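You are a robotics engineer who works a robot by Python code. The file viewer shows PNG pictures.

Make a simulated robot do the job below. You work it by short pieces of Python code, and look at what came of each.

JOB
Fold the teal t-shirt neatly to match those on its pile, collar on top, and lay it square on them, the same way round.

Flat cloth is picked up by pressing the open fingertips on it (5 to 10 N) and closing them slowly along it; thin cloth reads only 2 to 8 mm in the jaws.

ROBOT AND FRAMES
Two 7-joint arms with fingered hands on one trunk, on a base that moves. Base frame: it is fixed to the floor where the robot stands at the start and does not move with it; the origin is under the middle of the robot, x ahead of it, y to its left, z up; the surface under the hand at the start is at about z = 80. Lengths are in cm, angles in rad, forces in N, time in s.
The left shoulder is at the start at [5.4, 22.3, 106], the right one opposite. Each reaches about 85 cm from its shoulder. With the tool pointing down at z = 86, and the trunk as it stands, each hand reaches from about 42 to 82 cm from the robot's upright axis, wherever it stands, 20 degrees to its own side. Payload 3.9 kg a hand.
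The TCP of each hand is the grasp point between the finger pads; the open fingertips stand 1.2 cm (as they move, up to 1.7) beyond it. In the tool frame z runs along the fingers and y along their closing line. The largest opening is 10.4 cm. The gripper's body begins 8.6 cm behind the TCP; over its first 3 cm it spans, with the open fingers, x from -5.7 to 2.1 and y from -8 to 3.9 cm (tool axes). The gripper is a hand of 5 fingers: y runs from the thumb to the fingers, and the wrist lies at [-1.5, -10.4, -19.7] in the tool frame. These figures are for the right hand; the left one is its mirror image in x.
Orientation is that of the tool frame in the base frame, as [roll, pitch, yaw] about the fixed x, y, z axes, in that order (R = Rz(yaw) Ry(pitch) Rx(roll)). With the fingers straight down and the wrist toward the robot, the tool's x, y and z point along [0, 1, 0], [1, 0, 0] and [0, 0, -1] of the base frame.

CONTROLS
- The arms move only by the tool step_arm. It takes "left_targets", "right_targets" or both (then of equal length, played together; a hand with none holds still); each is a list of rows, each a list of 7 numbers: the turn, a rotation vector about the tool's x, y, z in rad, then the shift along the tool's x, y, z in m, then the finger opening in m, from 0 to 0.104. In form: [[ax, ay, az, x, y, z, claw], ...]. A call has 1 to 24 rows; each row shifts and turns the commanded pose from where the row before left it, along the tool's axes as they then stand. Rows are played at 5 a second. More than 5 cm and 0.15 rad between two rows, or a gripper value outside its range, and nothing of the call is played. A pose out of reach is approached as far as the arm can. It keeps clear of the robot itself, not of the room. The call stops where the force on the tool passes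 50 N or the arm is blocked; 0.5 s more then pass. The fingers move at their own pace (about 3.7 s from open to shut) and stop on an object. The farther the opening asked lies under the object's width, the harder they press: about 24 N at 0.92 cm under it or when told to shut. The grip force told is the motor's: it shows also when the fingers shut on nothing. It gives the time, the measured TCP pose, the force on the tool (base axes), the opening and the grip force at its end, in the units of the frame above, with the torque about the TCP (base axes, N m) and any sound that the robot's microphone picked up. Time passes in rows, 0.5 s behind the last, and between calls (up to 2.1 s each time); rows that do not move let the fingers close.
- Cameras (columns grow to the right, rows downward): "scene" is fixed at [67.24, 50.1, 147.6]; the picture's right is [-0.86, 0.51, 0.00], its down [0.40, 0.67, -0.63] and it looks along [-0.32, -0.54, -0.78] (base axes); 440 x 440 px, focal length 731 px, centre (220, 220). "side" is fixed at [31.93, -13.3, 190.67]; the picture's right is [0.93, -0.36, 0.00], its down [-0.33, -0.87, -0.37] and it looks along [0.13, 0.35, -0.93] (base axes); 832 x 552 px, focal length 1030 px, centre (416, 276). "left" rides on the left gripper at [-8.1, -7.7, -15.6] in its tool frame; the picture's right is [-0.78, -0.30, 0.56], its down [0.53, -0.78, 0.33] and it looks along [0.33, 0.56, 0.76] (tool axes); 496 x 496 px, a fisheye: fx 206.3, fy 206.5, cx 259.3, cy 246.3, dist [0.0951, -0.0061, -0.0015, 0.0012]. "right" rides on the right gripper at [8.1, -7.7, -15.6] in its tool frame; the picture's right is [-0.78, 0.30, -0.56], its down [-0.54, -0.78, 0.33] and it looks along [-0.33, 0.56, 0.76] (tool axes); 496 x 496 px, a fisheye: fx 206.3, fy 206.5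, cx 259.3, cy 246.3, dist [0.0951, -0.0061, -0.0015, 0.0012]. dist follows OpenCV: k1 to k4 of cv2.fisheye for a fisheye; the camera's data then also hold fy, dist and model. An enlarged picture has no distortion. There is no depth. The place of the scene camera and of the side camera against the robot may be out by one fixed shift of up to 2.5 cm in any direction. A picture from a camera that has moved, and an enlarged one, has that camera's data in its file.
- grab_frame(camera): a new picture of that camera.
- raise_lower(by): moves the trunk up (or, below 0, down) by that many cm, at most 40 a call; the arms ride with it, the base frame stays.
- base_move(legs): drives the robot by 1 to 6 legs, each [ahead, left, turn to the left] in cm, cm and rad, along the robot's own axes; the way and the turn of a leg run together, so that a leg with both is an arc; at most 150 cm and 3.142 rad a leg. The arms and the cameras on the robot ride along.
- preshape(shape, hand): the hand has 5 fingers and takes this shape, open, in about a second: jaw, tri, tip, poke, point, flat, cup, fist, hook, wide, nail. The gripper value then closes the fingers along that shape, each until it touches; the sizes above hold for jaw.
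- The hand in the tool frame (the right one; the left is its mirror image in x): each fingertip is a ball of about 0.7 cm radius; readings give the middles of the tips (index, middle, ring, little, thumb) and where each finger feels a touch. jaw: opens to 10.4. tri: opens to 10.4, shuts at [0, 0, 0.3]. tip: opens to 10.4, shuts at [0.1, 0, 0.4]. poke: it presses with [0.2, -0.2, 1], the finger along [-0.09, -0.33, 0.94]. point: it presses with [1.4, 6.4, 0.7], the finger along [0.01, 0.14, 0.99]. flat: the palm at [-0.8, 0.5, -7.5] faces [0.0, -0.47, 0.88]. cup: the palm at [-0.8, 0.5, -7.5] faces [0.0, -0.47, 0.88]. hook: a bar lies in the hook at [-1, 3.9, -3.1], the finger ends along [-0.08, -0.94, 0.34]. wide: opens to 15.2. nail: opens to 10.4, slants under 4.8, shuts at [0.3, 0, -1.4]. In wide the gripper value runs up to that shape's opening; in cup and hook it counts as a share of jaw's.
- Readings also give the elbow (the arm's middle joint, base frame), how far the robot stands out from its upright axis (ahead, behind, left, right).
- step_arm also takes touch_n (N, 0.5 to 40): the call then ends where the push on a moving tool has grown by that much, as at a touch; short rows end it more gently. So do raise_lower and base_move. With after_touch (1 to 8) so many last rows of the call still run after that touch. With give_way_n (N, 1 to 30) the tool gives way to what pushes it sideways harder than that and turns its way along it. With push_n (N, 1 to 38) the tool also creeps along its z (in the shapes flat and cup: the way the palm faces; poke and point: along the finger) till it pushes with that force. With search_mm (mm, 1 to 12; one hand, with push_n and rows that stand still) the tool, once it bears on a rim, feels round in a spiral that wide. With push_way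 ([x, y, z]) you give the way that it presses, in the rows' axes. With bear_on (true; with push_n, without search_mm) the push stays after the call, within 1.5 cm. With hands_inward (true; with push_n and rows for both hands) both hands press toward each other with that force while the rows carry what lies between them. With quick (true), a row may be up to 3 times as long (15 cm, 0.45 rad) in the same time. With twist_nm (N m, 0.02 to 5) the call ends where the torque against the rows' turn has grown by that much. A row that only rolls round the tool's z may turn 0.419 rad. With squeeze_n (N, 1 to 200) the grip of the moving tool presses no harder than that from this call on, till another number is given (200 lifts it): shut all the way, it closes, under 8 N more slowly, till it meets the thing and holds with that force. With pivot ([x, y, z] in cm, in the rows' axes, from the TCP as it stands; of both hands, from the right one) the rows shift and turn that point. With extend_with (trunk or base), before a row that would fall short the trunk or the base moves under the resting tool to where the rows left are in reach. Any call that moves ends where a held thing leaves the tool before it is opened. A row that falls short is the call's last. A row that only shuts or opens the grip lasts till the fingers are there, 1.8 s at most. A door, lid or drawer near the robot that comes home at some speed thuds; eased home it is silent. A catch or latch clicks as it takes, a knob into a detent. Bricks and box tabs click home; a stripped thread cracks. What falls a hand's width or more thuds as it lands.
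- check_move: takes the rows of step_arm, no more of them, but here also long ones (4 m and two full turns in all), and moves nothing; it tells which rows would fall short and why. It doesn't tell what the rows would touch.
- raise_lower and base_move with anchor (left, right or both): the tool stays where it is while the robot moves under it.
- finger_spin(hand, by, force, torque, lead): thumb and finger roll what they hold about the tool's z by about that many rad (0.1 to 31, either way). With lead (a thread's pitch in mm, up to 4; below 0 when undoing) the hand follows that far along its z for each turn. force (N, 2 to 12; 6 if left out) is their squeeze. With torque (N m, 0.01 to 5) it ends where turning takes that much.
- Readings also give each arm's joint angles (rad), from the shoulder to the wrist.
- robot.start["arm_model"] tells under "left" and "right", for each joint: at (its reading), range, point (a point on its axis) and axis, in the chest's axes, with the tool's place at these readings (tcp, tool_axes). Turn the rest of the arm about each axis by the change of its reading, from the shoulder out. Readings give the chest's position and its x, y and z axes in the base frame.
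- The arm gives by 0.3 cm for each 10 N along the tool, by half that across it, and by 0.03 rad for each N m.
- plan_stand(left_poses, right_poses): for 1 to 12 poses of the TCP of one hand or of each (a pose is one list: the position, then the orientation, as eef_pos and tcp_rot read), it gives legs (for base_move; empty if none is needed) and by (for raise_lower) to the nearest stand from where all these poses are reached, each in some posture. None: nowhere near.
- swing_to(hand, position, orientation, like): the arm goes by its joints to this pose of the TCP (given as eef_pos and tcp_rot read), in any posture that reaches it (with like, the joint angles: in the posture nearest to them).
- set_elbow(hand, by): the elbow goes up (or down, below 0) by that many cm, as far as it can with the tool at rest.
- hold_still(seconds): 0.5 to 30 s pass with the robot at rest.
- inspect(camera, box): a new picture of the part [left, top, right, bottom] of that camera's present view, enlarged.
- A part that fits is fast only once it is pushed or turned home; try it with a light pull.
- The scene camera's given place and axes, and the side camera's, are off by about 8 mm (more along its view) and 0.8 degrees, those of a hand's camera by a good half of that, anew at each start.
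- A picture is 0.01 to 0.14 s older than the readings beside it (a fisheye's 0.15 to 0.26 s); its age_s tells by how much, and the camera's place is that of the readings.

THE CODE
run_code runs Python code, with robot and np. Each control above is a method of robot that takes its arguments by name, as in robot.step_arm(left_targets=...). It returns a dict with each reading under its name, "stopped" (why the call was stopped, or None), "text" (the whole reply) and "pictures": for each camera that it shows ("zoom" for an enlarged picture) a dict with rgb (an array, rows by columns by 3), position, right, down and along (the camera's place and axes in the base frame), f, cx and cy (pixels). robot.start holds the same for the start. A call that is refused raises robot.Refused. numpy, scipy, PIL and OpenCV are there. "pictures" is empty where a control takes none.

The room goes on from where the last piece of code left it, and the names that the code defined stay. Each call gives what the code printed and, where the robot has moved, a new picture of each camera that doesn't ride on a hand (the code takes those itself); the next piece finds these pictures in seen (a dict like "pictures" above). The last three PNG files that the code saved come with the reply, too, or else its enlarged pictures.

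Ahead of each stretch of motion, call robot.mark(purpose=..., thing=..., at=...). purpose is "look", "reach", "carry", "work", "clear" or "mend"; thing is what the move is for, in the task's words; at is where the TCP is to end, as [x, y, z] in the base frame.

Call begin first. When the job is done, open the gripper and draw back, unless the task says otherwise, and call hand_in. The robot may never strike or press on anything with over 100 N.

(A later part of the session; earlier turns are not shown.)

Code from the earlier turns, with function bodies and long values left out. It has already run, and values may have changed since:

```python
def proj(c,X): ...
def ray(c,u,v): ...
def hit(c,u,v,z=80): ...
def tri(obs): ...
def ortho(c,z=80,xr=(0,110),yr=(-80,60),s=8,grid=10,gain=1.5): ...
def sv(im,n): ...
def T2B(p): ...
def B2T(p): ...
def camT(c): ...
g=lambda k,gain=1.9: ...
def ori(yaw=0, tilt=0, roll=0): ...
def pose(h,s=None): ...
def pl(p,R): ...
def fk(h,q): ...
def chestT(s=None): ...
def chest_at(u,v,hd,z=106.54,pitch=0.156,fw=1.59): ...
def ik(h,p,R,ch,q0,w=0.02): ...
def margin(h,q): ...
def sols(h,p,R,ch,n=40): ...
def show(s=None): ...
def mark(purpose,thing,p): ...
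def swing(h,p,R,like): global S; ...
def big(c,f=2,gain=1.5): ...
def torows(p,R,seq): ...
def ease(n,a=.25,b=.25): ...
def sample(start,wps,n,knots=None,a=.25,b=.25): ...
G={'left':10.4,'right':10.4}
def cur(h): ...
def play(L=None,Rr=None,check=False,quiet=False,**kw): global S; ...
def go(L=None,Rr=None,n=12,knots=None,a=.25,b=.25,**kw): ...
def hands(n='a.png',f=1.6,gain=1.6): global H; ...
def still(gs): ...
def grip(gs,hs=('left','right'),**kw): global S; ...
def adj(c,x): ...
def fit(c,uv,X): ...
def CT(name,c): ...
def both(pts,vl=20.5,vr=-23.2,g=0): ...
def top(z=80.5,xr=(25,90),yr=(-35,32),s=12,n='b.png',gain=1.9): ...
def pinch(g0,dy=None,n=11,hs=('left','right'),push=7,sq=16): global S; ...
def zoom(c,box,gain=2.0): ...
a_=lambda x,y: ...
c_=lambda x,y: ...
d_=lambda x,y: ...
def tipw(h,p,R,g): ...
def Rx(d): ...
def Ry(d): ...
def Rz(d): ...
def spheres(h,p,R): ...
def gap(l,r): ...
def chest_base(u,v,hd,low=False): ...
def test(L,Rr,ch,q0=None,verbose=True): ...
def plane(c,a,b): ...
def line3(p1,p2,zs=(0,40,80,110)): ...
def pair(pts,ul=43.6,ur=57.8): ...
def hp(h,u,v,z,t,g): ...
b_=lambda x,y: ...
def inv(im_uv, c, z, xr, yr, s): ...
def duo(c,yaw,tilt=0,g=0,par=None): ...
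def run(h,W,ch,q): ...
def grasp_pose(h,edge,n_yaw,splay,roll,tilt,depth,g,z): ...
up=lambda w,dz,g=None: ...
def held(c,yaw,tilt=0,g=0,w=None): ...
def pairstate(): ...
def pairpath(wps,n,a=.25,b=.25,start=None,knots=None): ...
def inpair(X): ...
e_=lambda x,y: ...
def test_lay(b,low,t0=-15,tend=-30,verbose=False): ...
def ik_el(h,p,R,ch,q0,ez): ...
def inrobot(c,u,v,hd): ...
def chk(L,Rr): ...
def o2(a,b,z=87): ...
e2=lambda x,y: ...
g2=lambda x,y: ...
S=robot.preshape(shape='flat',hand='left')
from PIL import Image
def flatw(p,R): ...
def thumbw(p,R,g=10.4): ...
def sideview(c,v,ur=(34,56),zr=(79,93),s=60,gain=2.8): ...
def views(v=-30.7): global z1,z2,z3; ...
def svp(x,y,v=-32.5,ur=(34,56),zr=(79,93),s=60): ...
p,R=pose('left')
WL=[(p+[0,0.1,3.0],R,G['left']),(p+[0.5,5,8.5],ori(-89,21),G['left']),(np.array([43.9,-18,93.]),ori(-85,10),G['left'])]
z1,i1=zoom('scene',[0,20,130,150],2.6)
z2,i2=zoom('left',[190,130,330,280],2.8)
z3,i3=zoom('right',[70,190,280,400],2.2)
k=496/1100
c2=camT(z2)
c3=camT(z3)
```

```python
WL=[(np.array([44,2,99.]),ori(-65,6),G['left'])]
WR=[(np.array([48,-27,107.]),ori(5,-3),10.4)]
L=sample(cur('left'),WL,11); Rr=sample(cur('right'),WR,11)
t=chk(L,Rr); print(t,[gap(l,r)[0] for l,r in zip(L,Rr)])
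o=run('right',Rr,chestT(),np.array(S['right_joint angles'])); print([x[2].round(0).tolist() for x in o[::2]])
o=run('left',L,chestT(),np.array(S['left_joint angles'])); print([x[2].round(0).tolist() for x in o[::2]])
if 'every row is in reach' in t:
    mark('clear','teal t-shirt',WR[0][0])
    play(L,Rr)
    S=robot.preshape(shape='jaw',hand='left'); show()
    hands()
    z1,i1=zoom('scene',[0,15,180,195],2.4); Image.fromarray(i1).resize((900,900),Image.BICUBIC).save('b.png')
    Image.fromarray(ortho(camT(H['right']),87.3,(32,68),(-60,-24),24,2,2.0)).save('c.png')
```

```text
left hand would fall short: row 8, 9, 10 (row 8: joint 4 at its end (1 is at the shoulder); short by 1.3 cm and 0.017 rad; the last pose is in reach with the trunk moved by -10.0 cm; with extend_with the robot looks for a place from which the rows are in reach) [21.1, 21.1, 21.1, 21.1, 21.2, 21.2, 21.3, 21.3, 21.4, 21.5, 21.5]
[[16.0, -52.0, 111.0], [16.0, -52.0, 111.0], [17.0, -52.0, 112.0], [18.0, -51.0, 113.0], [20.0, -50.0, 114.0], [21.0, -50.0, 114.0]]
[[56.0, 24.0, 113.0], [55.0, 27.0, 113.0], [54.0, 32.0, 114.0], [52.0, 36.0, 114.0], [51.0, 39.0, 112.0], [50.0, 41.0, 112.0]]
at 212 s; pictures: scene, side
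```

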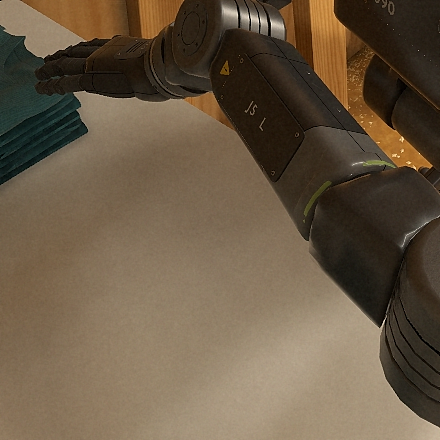

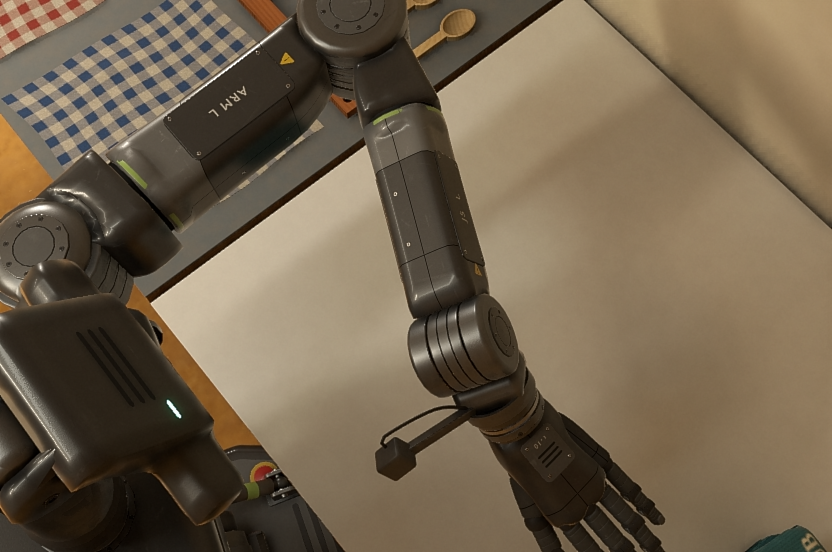

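```python
WL=[(np.array([54,-1,98.]),ori(-65,6),G['left'])]
WR=[(np.array([50,-27,107.]),ori(5,-3),10.4)]
L=sample(cur('left'),WL,11); Rr=sample(cur('right'),WR,11)
t=chk(L,Rr); print(t,[gap(l,r)[0] for l,r in zip(L,Rr)])
o=run('left',L,chestT(),np.array(S['left_joint angles'])); print([x[2].round(0).tolist() for x in o[::2]])
if 'every row is in reach' in t:
    mark('clear','teal t-shirt',WR[0][0])
    play(L,Rr)
    S=robot.preshape(shape='jaw',hand='left'); show()
    hands()
    z1,i1=zoom('scene',[0,15,180,195],2.4); Image.fromarray(i1).resize((900,900),Image.BICUBIC).save('b.png')
    Image.fromarray(ortho(camT(H['left']),87.3,(32,68),(-60,-24),24,2,2.0)).save('c.png')
```

```text
every row is in reach [21.1, 21.0, 20.9, 20.9, 21.0, 21.2, 21.3, 21.2, 21.1, 20.9, 20.7]
[[56.0, 24.0, 113.0], [55.0, 28.0, 113.0], [54.0, 32.0, 114.0], [52.0, 36.0, 114.0], [51.0, 40.0, 115.0], [50.0, 41.0, 115.0]]
t 217.5 stopped None
left [54.   -0.9  97.91] z [ 0.04 -0.09 -0.99] y [ 0.43 -0.9   0.1 ] F [-0.   -0.32  0.1 ] w 0.0 g 0.0 q [ 1.89  0.98 -1.57  2.27  1.38 -0.98  0.61] el [ 49.74  41.25 114.4 ]
right [ 49.97 -27.1  106.94] z [-0.05 -0.   -1.  ] y [ 0.99  0.09 -0.05] F [-0.19 -0.25  0.7 ] w 9.72 g 0.0 q [ 1.81  0.87 -1.16  2.    1.48 -1.56  0.71] el [ 21.75 -49.26 114.1 ]
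t 218.6 stopped None
left [53.99 -0.91 97.9 ] z [ 0.04 -0.09 -0.99] y [ 0.43 -0.9   0.1 ] F [ 0.13  0.06 -0.2 ] w 10.01 g 0.0 q [ 1.89  0.98 -1.57  2.27  1.38 -0.98  0.61] el [ 49.74  41.25 114.4 ]
right [ 49.97 -27.07 106.95] z [-0.05 -0.   -1.  ] y [ 0.99  0.09 -0.05] F [-0.29 -0.22  0.7 ] w 9.72 g 0.0 q [ 1.81  0.87 -1.16  2.    1.48 -1.56  0.71] el [ 21.75 -49.26 114.1 ]
at 220 s; pictures: scene, side, a.png, b.png, c.png
```

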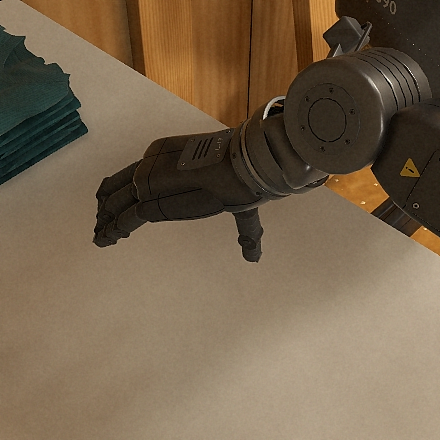

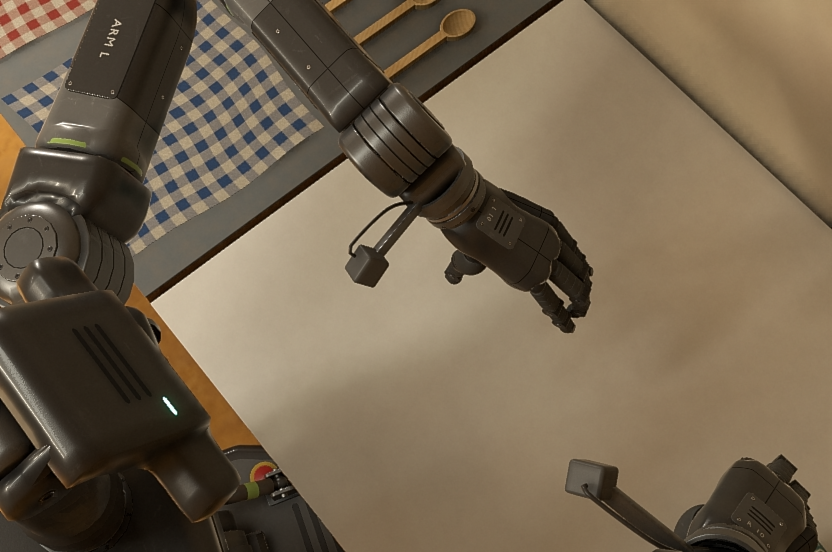

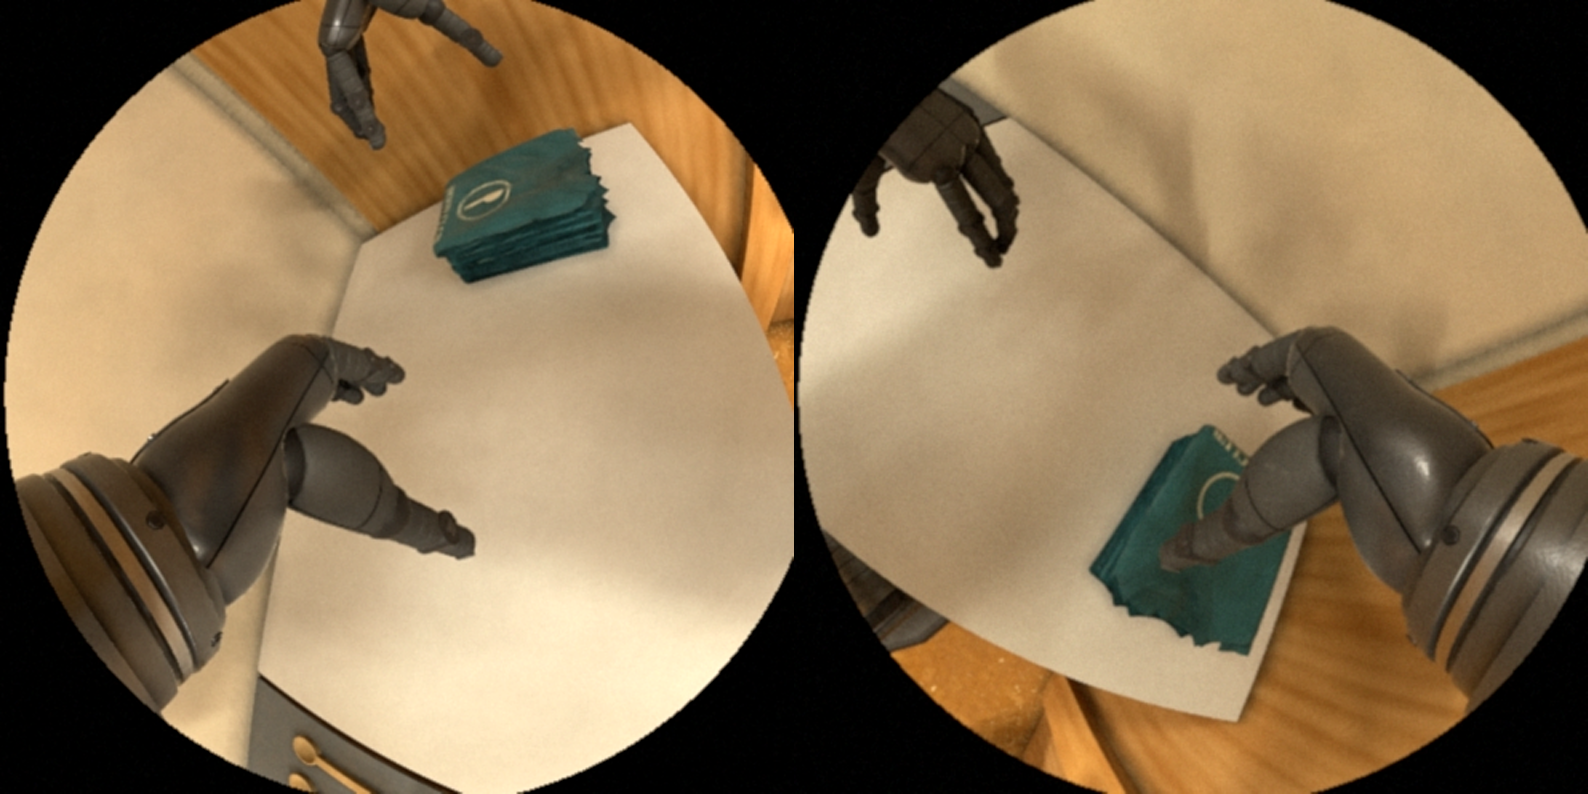

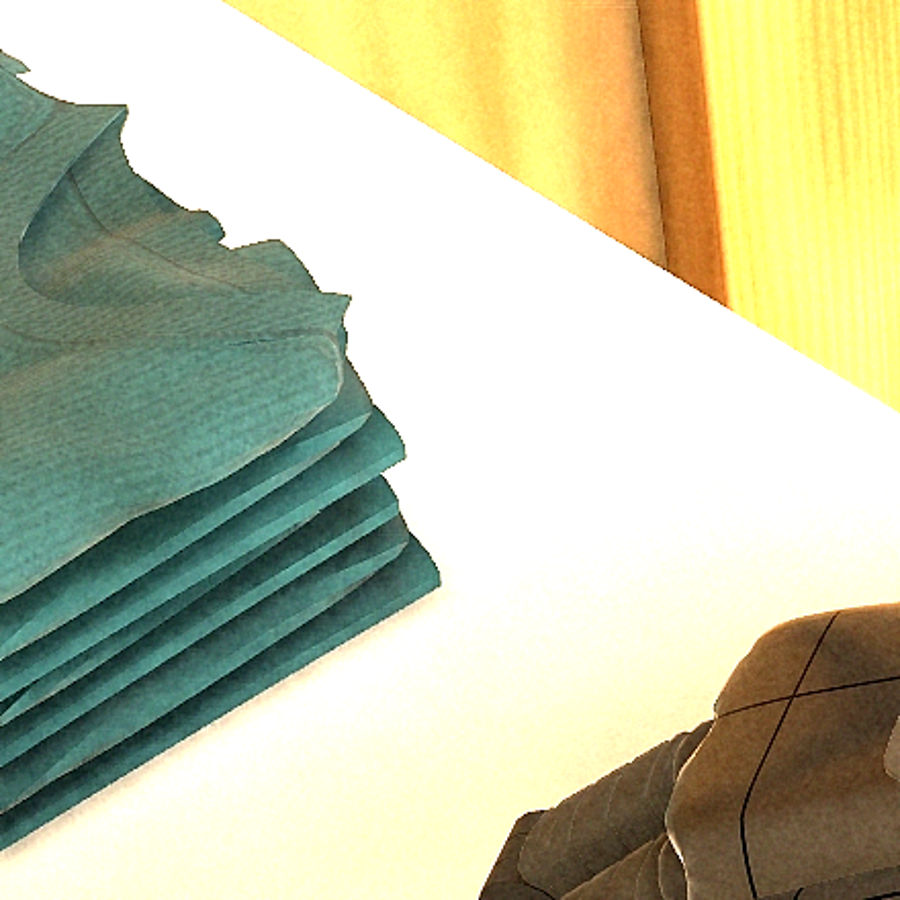

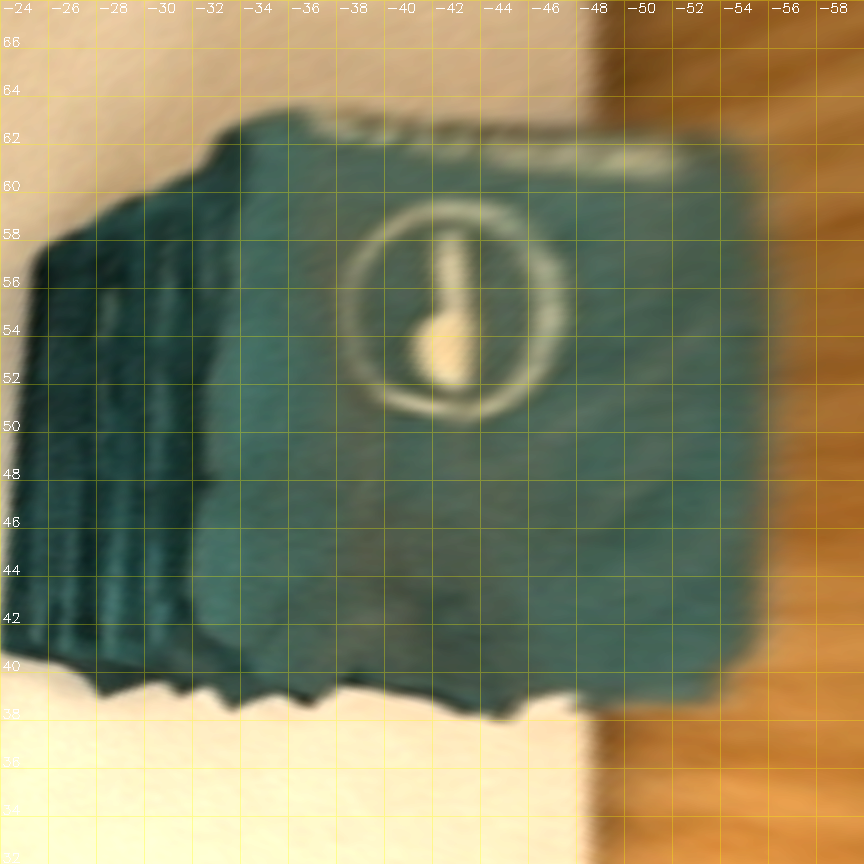

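Request:
hand_in()

```text
Handed in.
```

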